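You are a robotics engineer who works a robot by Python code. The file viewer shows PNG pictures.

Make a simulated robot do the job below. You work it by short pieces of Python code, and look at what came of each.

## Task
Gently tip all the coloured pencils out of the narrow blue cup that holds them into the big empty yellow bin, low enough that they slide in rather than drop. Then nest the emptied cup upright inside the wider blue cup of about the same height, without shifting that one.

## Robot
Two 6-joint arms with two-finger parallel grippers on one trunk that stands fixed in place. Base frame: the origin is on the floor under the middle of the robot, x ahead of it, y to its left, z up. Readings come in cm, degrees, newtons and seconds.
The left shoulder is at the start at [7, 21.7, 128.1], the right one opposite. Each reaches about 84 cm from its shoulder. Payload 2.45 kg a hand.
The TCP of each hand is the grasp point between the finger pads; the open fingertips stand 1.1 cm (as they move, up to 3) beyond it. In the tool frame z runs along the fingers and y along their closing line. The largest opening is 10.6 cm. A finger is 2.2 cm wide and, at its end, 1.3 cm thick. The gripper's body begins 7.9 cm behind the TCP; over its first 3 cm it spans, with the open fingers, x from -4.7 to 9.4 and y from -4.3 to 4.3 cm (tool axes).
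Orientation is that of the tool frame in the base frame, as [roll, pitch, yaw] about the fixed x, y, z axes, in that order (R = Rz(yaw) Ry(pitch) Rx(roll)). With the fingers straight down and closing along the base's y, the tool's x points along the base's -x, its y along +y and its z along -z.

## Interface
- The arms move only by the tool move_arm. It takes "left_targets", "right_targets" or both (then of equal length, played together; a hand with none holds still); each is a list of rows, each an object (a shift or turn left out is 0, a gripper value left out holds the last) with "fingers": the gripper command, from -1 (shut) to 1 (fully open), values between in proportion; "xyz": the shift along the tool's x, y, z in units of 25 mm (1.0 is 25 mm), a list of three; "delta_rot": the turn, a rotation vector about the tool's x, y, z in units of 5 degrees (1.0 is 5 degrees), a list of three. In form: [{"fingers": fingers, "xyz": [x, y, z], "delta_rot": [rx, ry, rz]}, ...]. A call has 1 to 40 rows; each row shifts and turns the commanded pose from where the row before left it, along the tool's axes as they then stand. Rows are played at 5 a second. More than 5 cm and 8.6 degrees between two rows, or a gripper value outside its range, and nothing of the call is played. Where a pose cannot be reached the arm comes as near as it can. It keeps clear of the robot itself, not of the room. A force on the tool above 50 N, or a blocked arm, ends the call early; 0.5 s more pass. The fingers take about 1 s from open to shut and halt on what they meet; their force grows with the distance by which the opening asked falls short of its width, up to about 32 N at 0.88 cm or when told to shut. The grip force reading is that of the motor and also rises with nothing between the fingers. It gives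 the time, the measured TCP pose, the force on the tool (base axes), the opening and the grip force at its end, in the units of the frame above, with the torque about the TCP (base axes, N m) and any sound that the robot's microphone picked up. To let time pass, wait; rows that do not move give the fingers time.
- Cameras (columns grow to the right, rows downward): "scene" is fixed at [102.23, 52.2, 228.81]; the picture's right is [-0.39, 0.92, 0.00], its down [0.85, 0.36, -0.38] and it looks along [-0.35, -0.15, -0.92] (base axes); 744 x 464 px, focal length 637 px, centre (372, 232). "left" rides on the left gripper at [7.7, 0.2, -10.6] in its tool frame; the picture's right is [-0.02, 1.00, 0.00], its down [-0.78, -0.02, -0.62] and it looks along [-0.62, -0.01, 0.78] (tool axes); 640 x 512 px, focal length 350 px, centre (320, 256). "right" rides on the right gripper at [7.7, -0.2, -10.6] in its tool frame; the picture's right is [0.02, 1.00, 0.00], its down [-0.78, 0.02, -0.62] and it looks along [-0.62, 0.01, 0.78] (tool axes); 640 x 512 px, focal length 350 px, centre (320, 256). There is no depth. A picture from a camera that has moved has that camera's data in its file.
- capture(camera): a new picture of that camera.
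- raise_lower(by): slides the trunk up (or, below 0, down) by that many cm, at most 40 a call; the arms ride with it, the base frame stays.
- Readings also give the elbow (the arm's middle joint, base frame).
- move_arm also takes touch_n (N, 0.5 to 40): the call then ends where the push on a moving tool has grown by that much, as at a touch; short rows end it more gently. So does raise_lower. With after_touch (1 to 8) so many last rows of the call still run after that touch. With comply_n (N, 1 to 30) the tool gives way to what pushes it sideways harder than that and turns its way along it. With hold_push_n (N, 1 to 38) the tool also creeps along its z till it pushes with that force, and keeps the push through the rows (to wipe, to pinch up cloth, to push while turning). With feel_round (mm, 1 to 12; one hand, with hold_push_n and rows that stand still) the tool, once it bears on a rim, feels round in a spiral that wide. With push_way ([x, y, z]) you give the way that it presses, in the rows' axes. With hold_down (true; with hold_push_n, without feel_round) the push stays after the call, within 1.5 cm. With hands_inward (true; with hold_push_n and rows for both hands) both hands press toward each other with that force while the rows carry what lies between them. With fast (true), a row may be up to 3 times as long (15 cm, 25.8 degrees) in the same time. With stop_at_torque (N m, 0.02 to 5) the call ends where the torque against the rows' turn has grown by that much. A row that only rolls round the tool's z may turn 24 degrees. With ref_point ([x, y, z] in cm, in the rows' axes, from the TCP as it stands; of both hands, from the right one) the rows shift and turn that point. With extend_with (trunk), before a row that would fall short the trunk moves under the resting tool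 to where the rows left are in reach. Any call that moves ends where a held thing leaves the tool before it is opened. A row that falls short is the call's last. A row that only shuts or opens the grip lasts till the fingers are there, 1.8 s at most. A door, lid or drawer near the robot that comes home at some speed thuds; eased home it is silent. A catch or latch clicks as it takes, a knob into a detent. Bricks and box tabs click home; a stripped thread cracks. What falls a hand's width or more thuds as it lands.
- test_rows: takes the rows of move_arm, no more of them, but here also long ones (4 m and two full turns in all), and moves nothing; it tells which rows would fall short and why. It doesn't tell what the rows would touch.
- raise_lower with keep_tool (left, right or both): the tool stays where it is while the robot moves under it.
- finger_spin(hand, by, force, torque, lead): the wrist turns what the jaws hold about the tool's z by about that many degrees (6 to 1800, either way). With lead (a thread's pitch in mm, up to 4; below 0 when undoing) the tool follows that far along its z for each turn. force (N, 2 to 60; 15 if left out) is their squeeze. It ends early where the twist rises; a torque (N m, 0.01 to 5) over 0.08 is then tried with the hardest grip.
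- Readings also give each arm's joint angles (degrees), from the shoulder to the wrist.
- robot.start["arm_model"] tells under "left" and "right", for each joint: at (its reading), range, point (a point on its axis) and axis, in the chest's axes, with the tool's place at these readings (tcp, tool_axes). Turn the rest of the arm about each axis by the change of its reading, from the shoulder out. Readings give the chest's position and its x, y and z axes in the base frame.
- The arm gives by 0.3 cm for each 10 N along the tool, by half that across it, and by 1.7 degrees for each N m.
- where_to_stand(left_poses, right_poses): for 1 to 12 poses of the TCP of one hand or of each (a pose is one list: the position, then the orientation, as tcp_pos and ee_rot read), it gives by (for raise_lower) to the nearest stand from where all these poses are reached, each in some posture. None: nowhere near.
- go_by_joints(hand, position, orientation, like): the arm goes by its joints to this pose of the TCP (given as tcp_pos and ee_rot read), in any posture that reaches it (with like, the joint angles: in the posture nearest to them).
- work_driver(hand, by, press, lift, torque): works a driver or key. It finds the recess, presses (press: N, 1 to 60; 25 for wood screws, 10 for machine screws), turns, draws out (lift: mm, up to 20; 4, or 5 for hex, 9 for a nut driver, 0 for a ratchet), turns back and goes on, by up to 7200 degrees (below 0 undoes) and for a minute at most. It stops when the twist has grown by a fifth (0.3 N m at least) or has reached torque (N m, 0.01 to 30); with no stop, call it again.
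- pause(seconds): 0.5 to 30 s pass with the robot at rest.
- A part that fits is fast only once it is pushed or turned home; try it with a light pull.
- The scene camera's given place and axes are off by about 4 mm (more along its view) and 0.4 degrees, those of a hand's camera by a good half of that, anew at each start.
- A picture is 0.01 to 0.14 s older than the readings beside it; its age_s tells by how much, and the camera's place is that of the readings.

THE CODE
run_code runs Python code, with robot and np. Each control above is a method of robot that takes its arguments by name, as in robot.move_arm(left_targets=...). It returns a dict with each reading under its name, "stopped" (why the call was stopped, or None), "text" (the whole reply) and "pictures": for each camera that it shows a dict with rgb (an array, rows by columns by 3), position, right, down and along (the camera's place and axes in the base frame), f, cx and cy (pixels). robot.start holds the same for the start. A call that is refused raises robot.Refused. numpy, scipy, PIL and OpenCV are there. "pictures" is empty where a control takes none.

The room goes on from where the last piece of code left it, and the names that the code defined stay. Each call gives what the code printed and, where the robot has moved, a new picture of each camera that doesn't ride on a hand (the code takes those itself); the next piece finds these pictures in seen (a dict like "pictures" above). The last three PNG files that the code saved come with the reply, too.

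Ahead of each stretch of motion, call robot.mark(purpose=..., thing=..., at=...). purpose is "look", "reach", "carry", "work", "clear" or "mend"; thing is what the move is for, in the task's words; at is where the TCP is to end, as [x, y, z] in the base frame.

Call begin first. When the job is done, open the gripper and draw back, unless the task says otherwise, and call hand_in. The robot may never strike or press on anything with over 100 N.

Request:
begin()

```text
The code runs in /workdir/runs/start0.
t: 0.0
left_tcp_pos: [39.72, 45.62, 126.62]
left_ee_rot: [-180.0, 0.0, -179.9]
left_wrist_force: [0.2, -0.7, -0.5]
left_moment: [-0.02, 0.01, -0.03]
left_finger_gap: 10.6
left_finger_force: 0.0
left_joint angles: [9.7, 120.9, 0.0, 98.8, 121.8, -95.0, 7.5]
left_elbow: [7.44, 47.62, 143.65]
right_tcp_pos: [64.09, -21.63, 102.81]
right_ee_rot: [-179.9, -0.2, -180.0]
right_wrist_force: [-0.2, 0.5, -0.1]
right_moment: [0.0, 0.01, -0.02]
right_finger_gap: 10.6
right_finger_force: 0.1
right_joint angles: [55.4, 0.0, 0.0, 59.0, 0.0, -114.2, 0.0]
right_elbow: [33.27, -21.63, 113.41]
trunk travel left (down, up): [-75.3, 18.7]
chest position: [0.35, 0.12, 128.48]
chest axes: [[1.0, 0.0, -0.0031], [0.0, 1.0, -0.0012], [0.0031, 0.0012, 1.0]]
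at 0 s; pictures: scene
```

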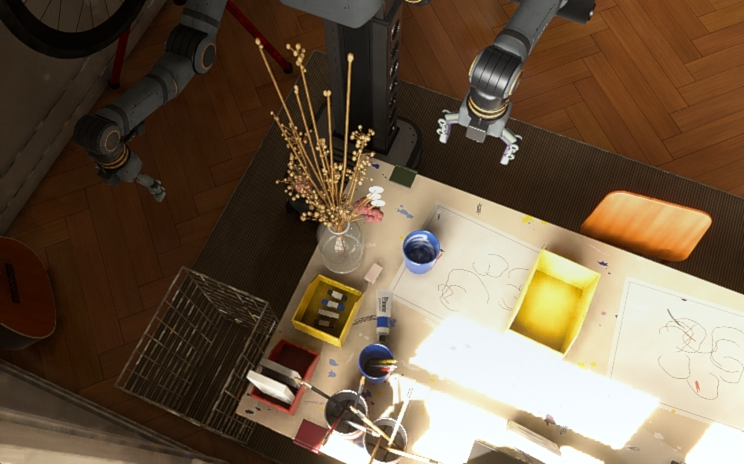

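```python
from PIL import Image
import cv2
print(robot.start.keys())
print(robot.start['arm_model'])
P={}
for c in ['scene','left','right']:
    r=robot.capture(camera=c)
    p=r['pictures'][c]; P[c]=p
    print(c,{k:v for k,v in p.items() if k!='rgb'})
im=Image.fromarray(P['scene']['rgb'])
im.crop((240,190,640,464)).resize((1600,1096),Image.BICUBIC).save('s.png')
Image.fromarray(P['left']['rgb']).save('l.png')
Image.fromarray(P['right']['rgb']).save('r.png')
```

```text
dict_keys(['stopped', 'text', 't', 'left_tcp_pos', 'left_ee_rot', 'left_wrist_force', 'left_moment', 'left_finger_gap', 'left_finger_force', 'left_joint angles', 'left_elbow', 'right_tcp_pos', 'right_ee_rot', 'right_wrist_force', 'right_moment', 'right_finger_gap', 'right_finger_force', 'right_joint angles', 'right_elbow', 'trunk travel left (down, up)', 'chest position', 'chest axes', 'pictures', 'arm_model'])
{'left': {'at': [9.73, 120.88, 0.0, 98.8, 121.81, -95.0, 7.55], 'range': [[-66.0, 170.0], [-23.0, 147.0], [0.0, 0.0], [2.0, 144.0], [-164.0, 164.0], [-115.0, 55.0], [-172.0, 172.0]], 'point': [[6.61, 14.62, -0.42], [6.61, 21.52, -0.41], [5.82, 29.18, 4.11], [6.9, 47.04, 15.18], [17.27, 48.19, 17.69], [38.9, 45.31, 19.72], [38.94, 45.32, 14.22]], 'axis': [[0.0, -1.0, -0.0012], [0.9851, -0.0002, 0.1721], [0.0, 0.0, 0.0], [0.1477, 0.5143, -0.8448], [-0.987, 0.1314, -0.0925], [-0.1318, -0.9913, -0.0025], [-0.0057, -0.0018, 1.0]], 'slides': [False, False, False, False, False, False, False], 'tcp': [39.03, 45.35, -1.98], 'tool_axes': [[-1.0, 0.0004, -0.0057], [0.0004, 1.0, 0.0018], [0.0057, 0.0018, -1.0]]}, 'right': {'at': [55.35, 0.03, 0.0, 58.97, 0.03, -114.22, 0.0], 'range': [[-66.0, 170.0], [-23.0, 147.0], [0.0, 0.0], [2.0, 144.0], [-164.0, 164.0], [-115.0, 55.0], [-172.0, 172.0]], 'point': [[6.61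, -14.91, -0.45], [6.61, -21.82, -0.46], [13.97, -21.81, -5.51], [32.82, -21.81, -14.87], [43.43, -21.82, -13.28], [63.38, -21.83, -4.19], [63.41, -21.83, -9.69]], 'axis': [[0.0, -1.0, -0.0012], [-0.566, 0.001, -0.8244], [0.0, 0.0, 0.0], [-0.0004, -1.0, -0.0009], [0.9099, -0.0007, 0.4147], [-0.0002, -1.0, -0.0014], [0.005, 0.0014, -1.0]], 'slides': [False, False, False, False, False, False, False], 'tcp': [63.49, -21.8, -25.89], 'tool_axes': [[-1.0, 0.0002, -0.005], [0.0002, 1.0, 0.0014], [0.005, 0.0014, -1.0]]}}
scene {'position': array([102.23,  52.2 , 228.81]), 'right': array([-0.3885,  0.9215,  0.    ]), 'down': array([ 0.8507,  0.3586, -0.3843]), 'along': array([-0.3541, -0.1493, -0.9232]), 'f': 637.4, 'cx': 372.0, 'cy': 232.0, 'age_s': 0.04}
left {'position': array([ 32.16,  45.95, 137.15]), 'right': array([ 0.0221,  0.9998, -0.0014]), 'down': array([ 0.7824, -0.0165,  0.6226]), 'along': array([ 0.6224, -0.0148, -0.7826]), 'f': 350.3, 'cx': 320.0, 'cy': 256.0, 'age_s': 0.046}
right {'position': array([ 56.43, -21.66, 113.58]), 'right': array([-2.090e-02,  9.998e-01,  6.000e-04]), 'down': array([0.7832, 0.016 , 0.6215]), 'along': array([ 0.6214,  0.0134, -0.7834]), 'f': 350.3, 'cx': 320.0, 'cy': 256.0, 'age_s': 0.04}
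at 0 s; pictures: s.png, l.png, r.png
```

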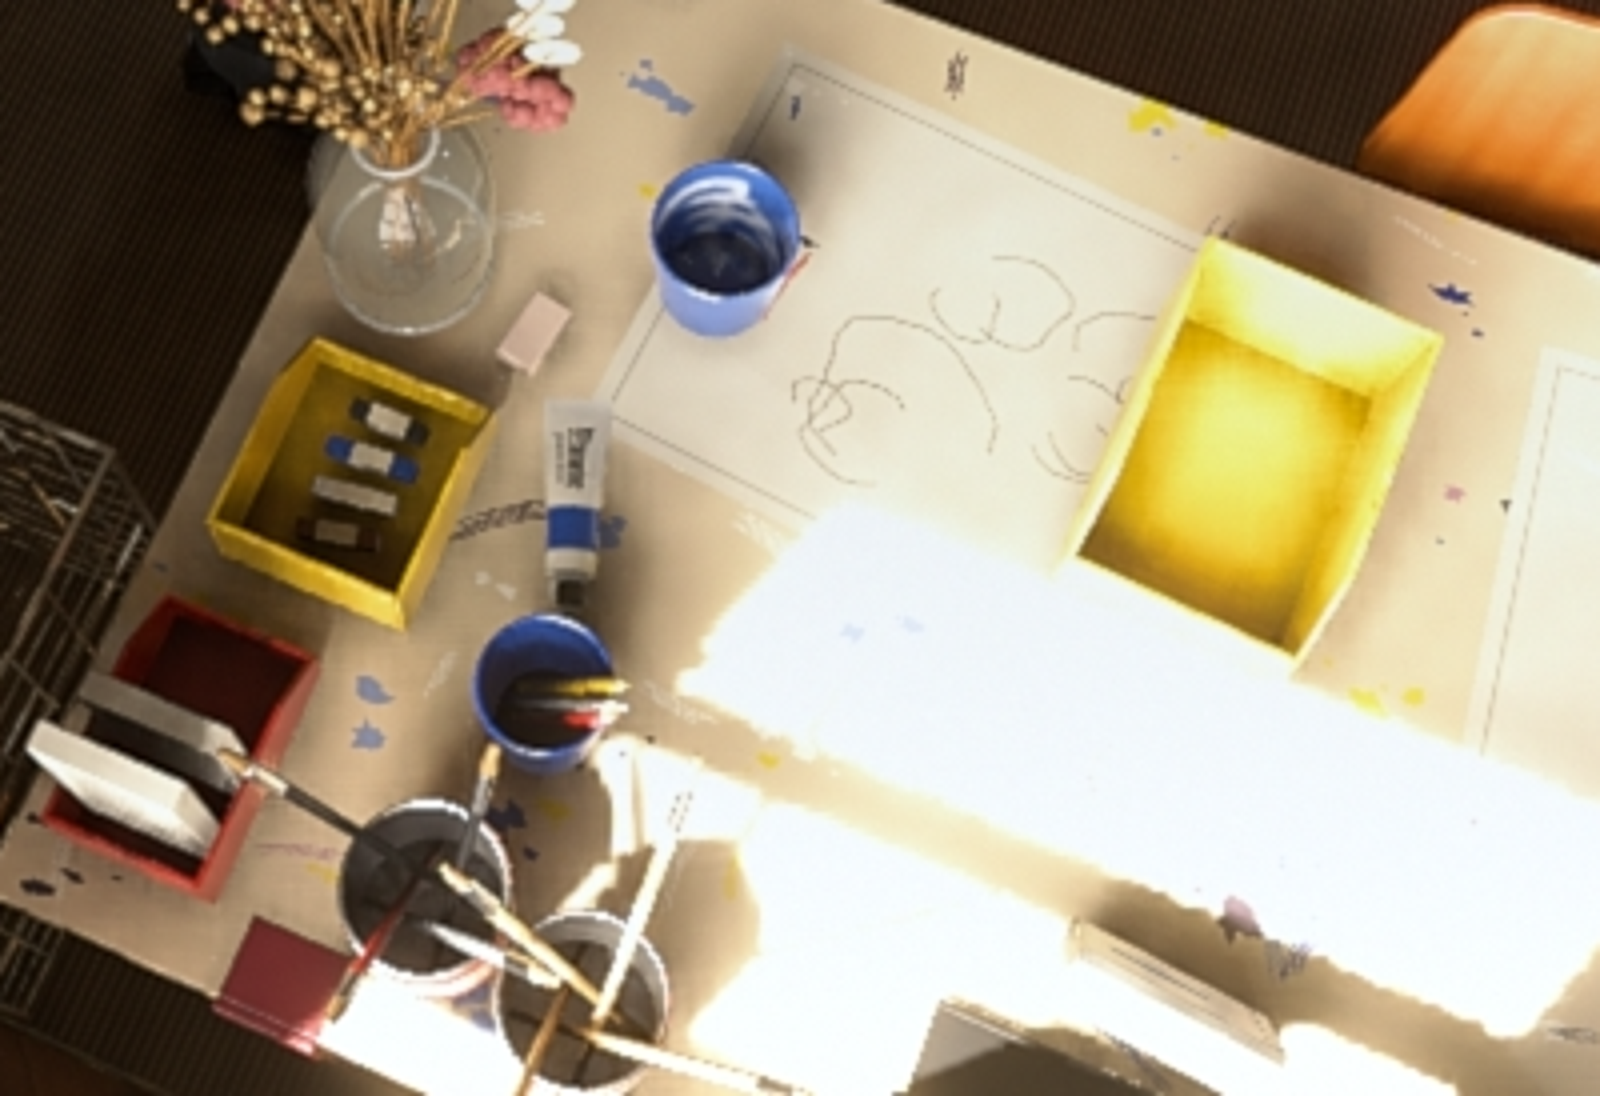

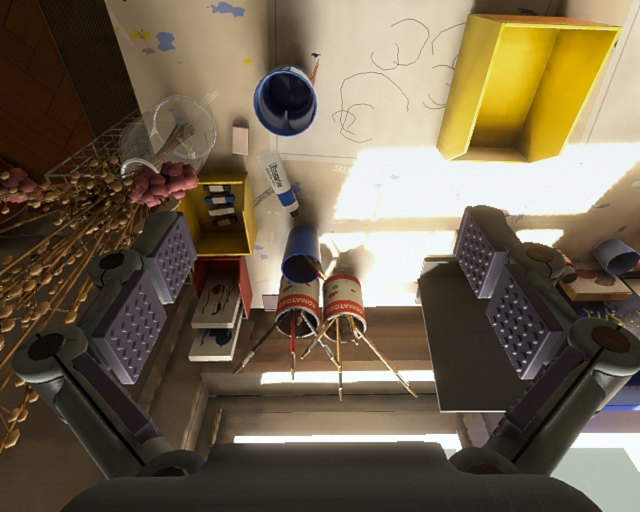

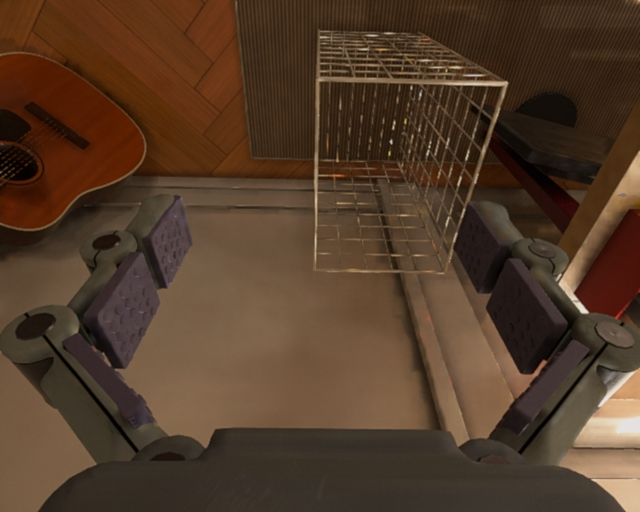

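```python
def crop(p,box,s,name,grid=0):
    im=Image.fromarray(p['rgb'] if isinstance(p,dict) else p).crop(box)
    im=im.resize((im.width*s,im.height*s),Image.BICUBIC)
    if grid:
        from PIL import ImageDraw
        d=ImageDraw.Draw(im)
        for x in range((box[0]//grid+1)*grid,box[2],grid):
            X=(x-box[0])*s; d.line([(X,0),(X,8)],fill=(0,255,0)); d.text((X+2,8),str(x),fill=(0,255,0))
        for y in range((box[1]//grid+1)*grid,box[3],grid):
            Y=(y-box[1])*s; d.line([(0,Y),(8,Y)],fill=(0,255,0)); d.text((10,Y-4),str(y),fill=(0,255,0))
    im.save(name)
crop(P['left'],(220,40,380,340),4,'a.png',20)
crop(P['left'],(420,0,640,180),5,'b.png',20)
crop(P['scene'],(340,215,460,395),7,'c.png',20)
```

```text
at 0 s; pictures: a.png, b.png, c.png
```

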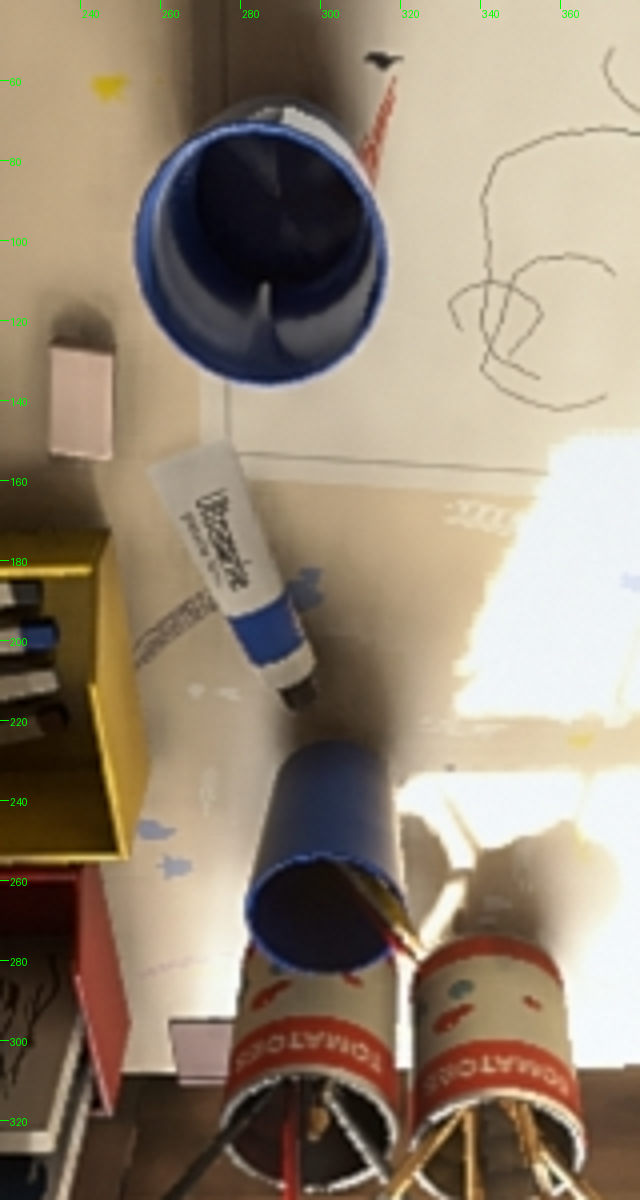

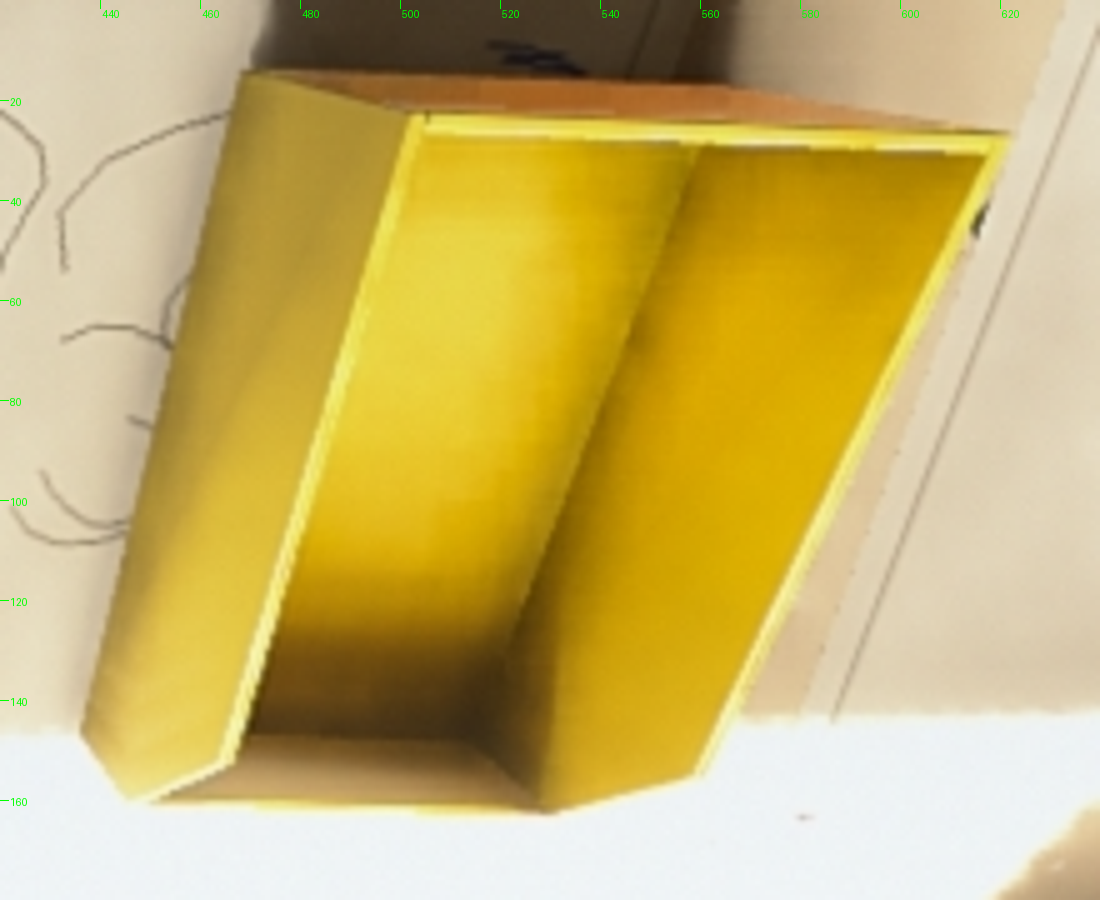

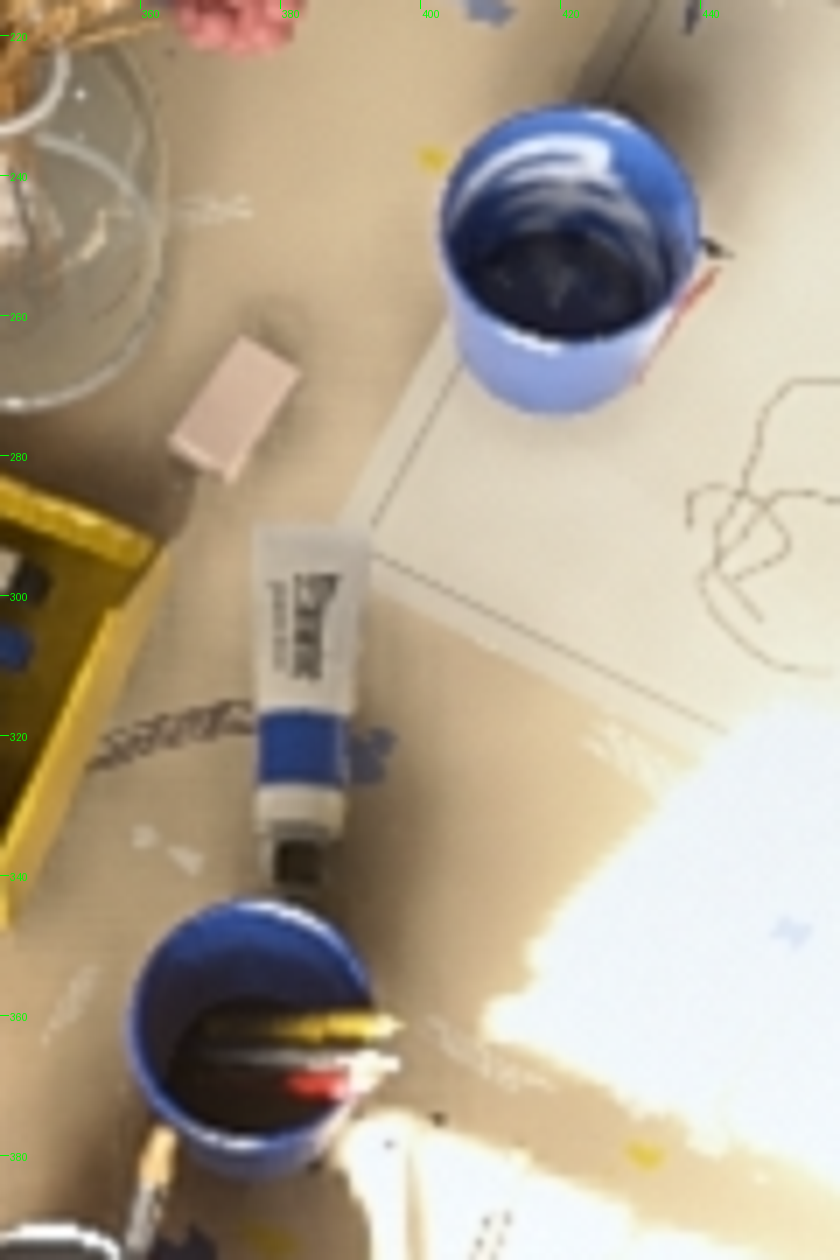

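```python
def ray(p,u,v):
    d=p['along']+p['right']*(u-p['cx'])/p['f']+p['down']*(v-p['cy'])/p['f']
    return np.array(p['position'],float),d/np.linalg.norm(d)
def tri(*obs):
    A=np.zeros((3,3));b=np.zeros(3);rs=[]
    for p,u,v in obs:
        o,d=ray(p,u,v);M=np.eye(3)-np.outer(d,d);A+=M;b+=M@o;rs.append((o,M))
    x=np.linalg.solve(A,b)
    return x.round(2),[round(float(np.linalg.norm(M@(x-o))),2) for o,M in rs]
def onz(p,u,v,z):
    o,d=ray(p,u,v);return (o+d*(z-o[2])/d[2]).round(2)
def proj(p,X):
    X=np.asarray(X,float)-p['position'];w=X@p['along']
    return np.stack([p['cx']+p['f']*(X@p['right'])/w,p['cy']+p['f']*(X@p['down'])/w],-1)
S,L=P['scene'],P['left']
A=lambda x,y:(L,220+x/4,40+y/4)
B=lambda x,y:(L,420+x/5,y/5)
C=lambda x,y:(S,340+x/7,215+y/7)
D=lambda x,y:(S,240+x/4,190+y/4)
print('yellow spot',tri(A(108,87),C(432,158)))
print('black spot',tri(A(382,60),C(714,248)))
print('dot',tri(A(450,768),C(438,1118)))
print('yspot2',tri(A(580,740),C(645,1157)))
print('blue spot',tri(A(152,830),D(372,690)))
print('blue spot',tri(B(535,58),D(1452,295)))
print('wide rim c',tri(A(261,253),C(570,227)))
print('narrow rim c',tri(A(326,912),C(252,1024)))
print('bin near-left top',tri(B(412,113),D(1213,237)))
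print('bin near-right top',tri(B(1008,133),D(1442,337)))
print('bin far low',tri(B(130,802),D(1062,565)))
print('bin far low2',tri(B(555,813),D(1292,675)))
print('can1',tri(A(310,1132),D(425,890)))
print('can2',tri(A(497,1150),D(582,1000)))
crop(S,(490,235,620,375),8,'a.png',10)
crop(S,(290,335,450,464),7,'b.png',10)
crop(L,(220,220,440,420),5,'c.png',20)
```

```text
yellow spot (array([42.12, 34.82, 76.34]), [0.4, 0.4])
black spot (array([41.41, 45.5 , 76.08]), [0.53, 0.53])
dot (array([74.59, 48.01, 75.63]), [0.42, 0.42])
yspot2 (array([73.08, 54.91, 75.4 ]), [0.48, 0.48])
blue spot (array([78.32, 31.61, 75.75]), [0.38, 0.38])
blue spot (array([34.23, 78.98, 80.44]), [5.58, 5.58])
wide rim c (array([46.03, 41.08, 84.78]), [0.44, 0.44])
narrow rim c (array([75.92, 41.71, 85.73]), [0.37, 0.37])
bin near-left top (array([36.58, 68.05, 87.27]), [0.61, 0.61])
bin near-right top (array([37.32, 82.43, 87.07]), [0.48, 0.48])
bin far low (array([56.73, 66.9 , 80.81]), [0.3, 0.3])
bin far low2 (array([57.6 , 81.45, 80.47]), [0.17, 0.17])
can1 (array([88.94, 40.26, 88.25]), [0.36, 0.36])
can2 (array([90.88, 50.13, 88.  ]), [0.36, 0.36])
at 0 s; pictures: a.png, b.png, c.png
```

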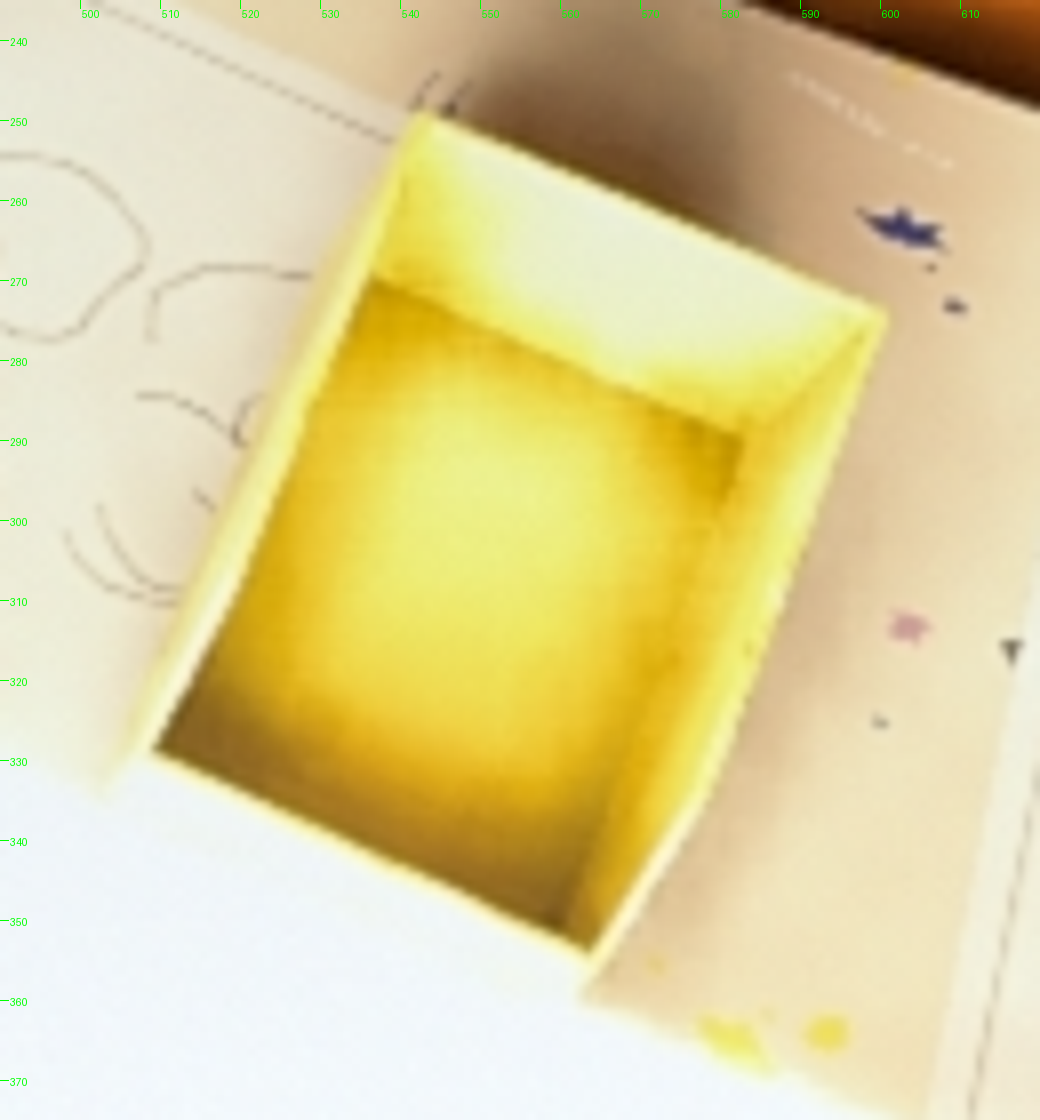

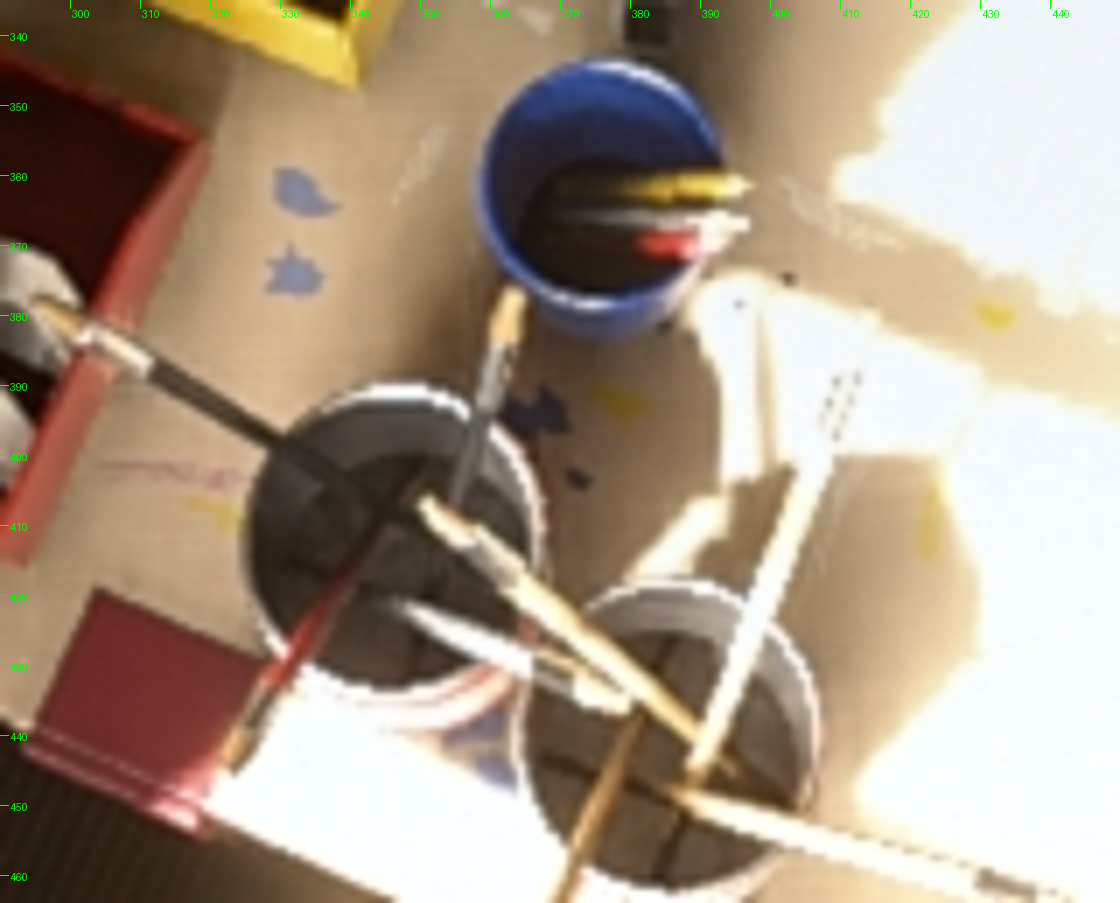

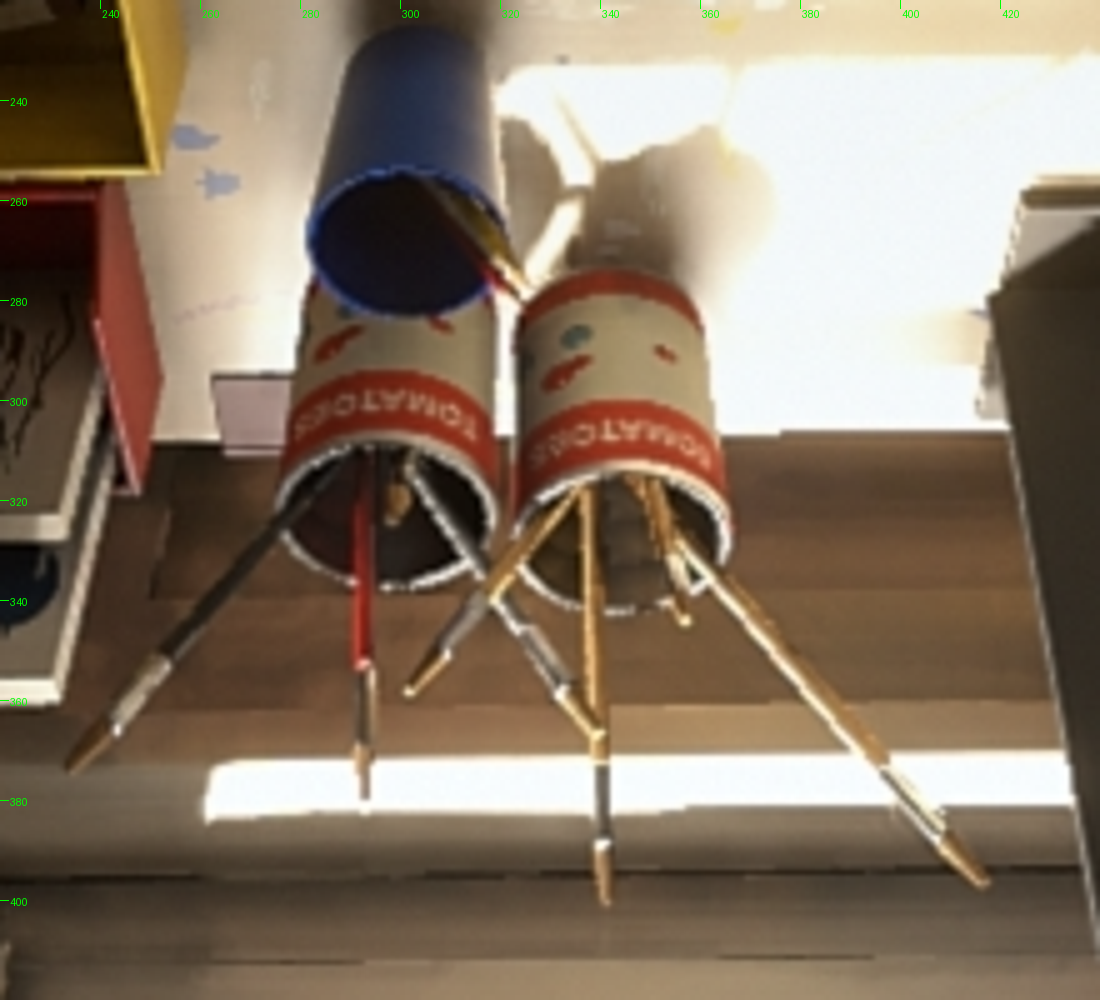

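```python
crop(L,(400,200,640,440),5,'a.png',20)
crop(S,(440,360,744,464),5,'b.png',20)
crop(S,(240,20,460,290),4,'c.png',20)
```

```text
at 0 s; pictures: a.png, b.png, c.png
```

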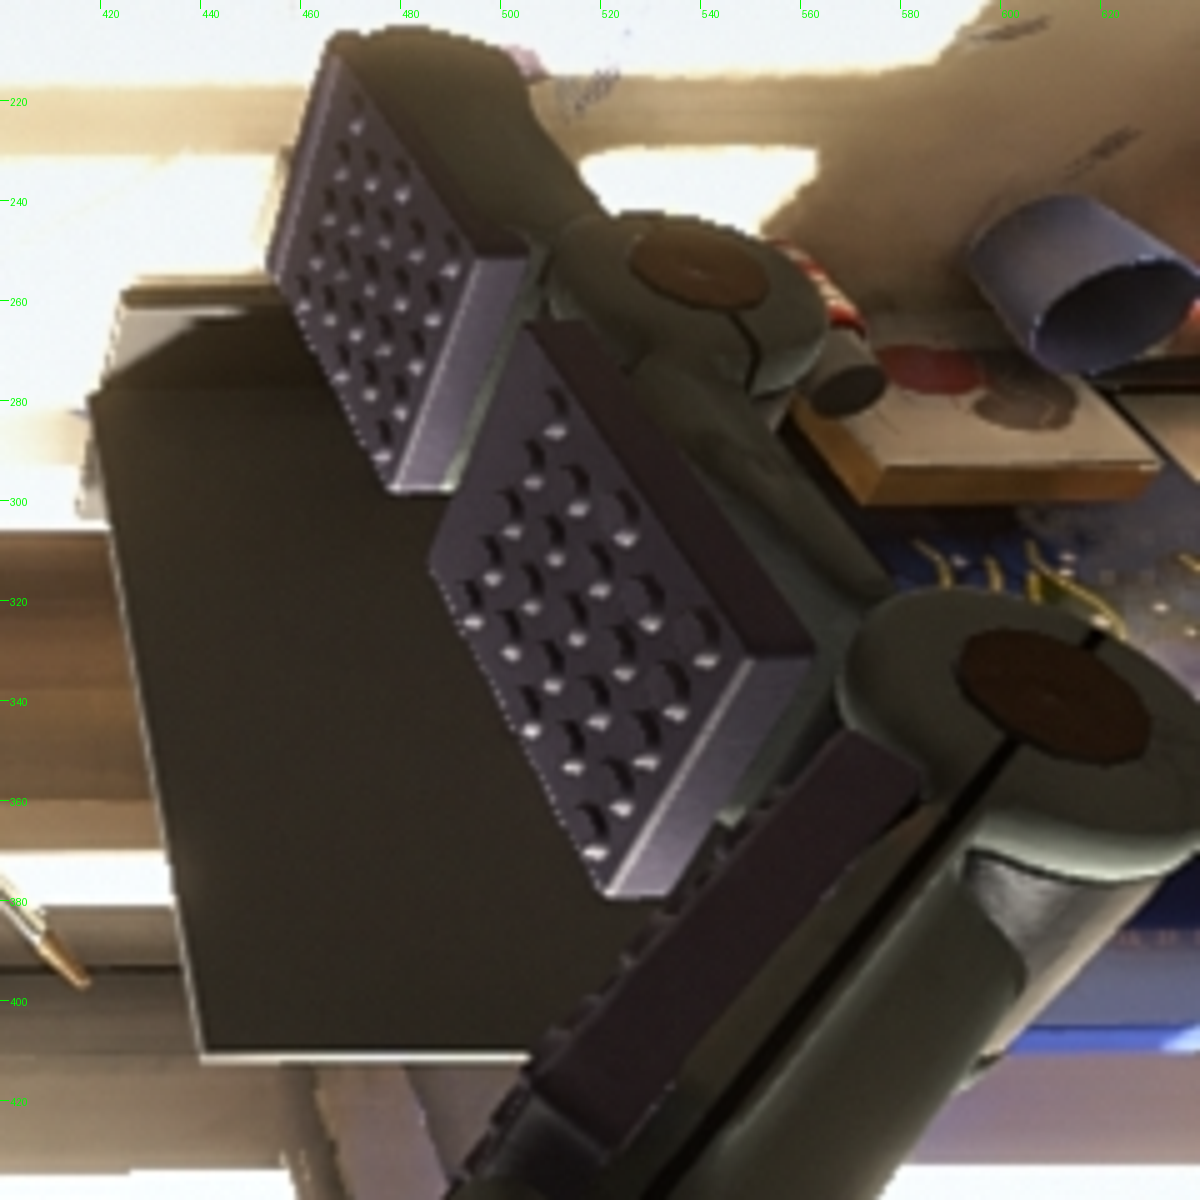

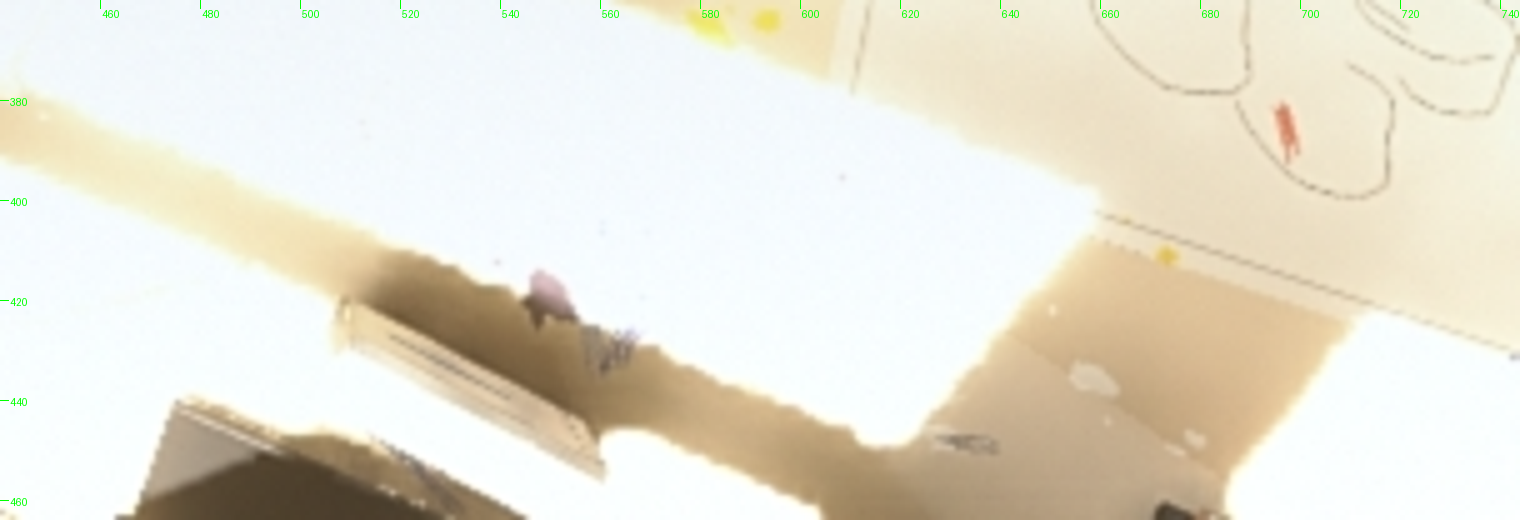

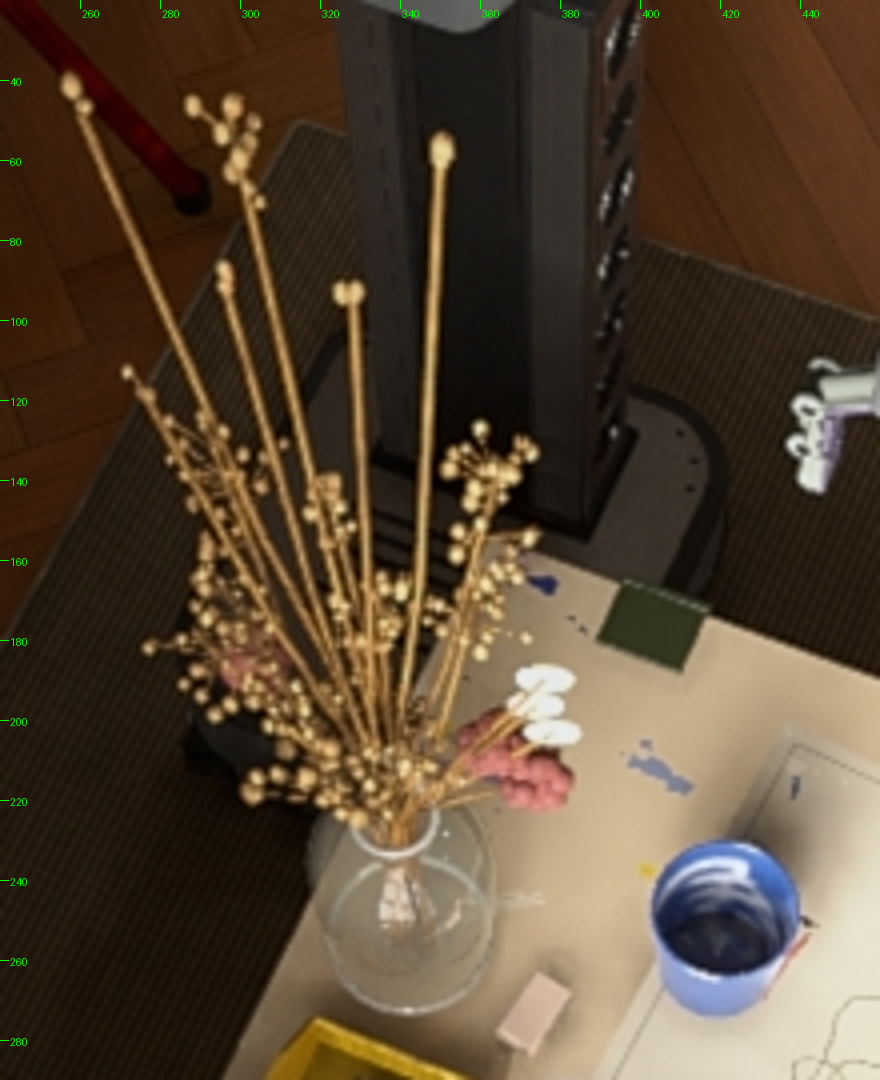

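```python
E=lambda x,y:(L,400+x/5,200+y/5)
# tool-frame camera
def toolcam(p,pos,rot):
    from scipy.spatial.transform import Rotation as Ro
    R=Ro.from_euler('xyz',rot,degrees=True).as_matrix()
    q=dict(p); q['position']=R.T@(p['position']-np.array(pos))
    for k in ['right','down','along']: q[k]=R.T@p[k]
    return q
LT=toolcam(L,robot.start['left_tcp_pos'],robot.start['left_ee_rot'])
print({k:v for k,v in LT.items() if k!='rgb'})
def onax(p,u,v,ax,val):
    o,d=ray(p,u,v);return (o+d*(val-o[ax])/d[ax]).round(2)
for n,(x,y) in dict(d1=(335,50),d2=(272,272),d3=(392,490),d4=(472,260),m1=(528,328),m2=(430,562),m3=(608,893),m4=(750,660)).items():
    _,u,v=E(x,y); print(n,onax(LT,u,v,1,5.3))
for n,(x,y) in dict(tipout=(490,45),k1=(700,265),k1out=(828,320),k2=(1055,695),k2out=(1215,790)).items():
    _,u,v=E(x,y); print(n,onax(LT,u,v,0,1.1))
print('third cup',onz(L,607,249,75.5),onz(L,623,263,82),onz(L,606,268,82),onz(L,640,258,82))
print('brush',tri((S,363,376),(L,299,324)))
print('pink',tri((S,375,215),(L,178,178)), tri((S,383,217),(L,198,178)))
print('vase neck',tri((S,338,224),(L,140,172)))
print('pencil tips',tri((S,397,361),(L,325,277)),tri((S,396,367),(L,325,279)))
Rr=P['right']
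print('basket',tri((S,183,266),(Rr,317,78)),tri((S,116,386),(Rr,315,269)),tri((S,268,302),(Rr,506,83)))
crop(S,(420,0,620,180),6,'a.png',20)
crop(L,(0,80,260,460),3,'b.png',20)
crop(S,(50,0,250,220),5,'c.png',20)
```

```text
{'position': array([  7.55941253,   0.34319418, -10.53      ]), 'right': array([-0.02384495,  0.99975991,  0.0014    ]), 'down': array([-0.78237001, -0.01786552, -0.6226    ]), 'along': array([-0.62237322, -0.01588627,  0.7826    ]), 'f': 350.3, 'cx': 320.0, 'cy': 256.0, 'age_s': 0.046}
d1 [1.09 5.3  0.03]
d2 [-0.9   5.3   0.06]
d3 [-0.74  5.3  -2.44]
d4 [ 1.13  5.3  -2.4 ]
m1 [ 1.22  5.3  -3.13]
m2 [-0.72  5.3  -3.09]
m3 [-0.59  5.3  -5.46]
m4 [ 1.27  5.3  -5.48]
tipout [1.1  6.38 0.04]
k1 [ 1.1   6.61 -2.45]
k1out [ 1.1   7.07 -2.97]
k2 [ 1.1   6.67 -5.56]
k2out [ 1.1   7.01 -6.07]
third cup [ 80.54 108.26  75.5 ] [ 79.14 106.7   82.  ] [ 80.43 103.88  82.  ] [ 77.89 109.45  82.  ]
brush (array([81.48, 41.2 , 94.91]), [0.22, 0.22])
pink (array([ 49.25,  30.24, 101.47]), [0.42, 0.42]) (array([ 49.18,  32.28, 101.62]), [0.19, 0.19])
vase neck (array([51.7 , 22.18, 94.34]), [0.32, 0.32])
pencil tips (array([74.83, 46.21, 89.64]), [0.35, 0.35]) (array([75.98, 46.33, 88.9 ]), [0.49, 0.49])
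basket (array([ 67.45, -21.46,  57.44]), [0.54, 0.54]) (array([103.73, -21.2 ,  57.83]), [0.58, 0.58]) (array([67.58,  5.95, 57.81]), [0.33, 0.33])
at 0 s; pictures: a.png, b.png, c.png
```

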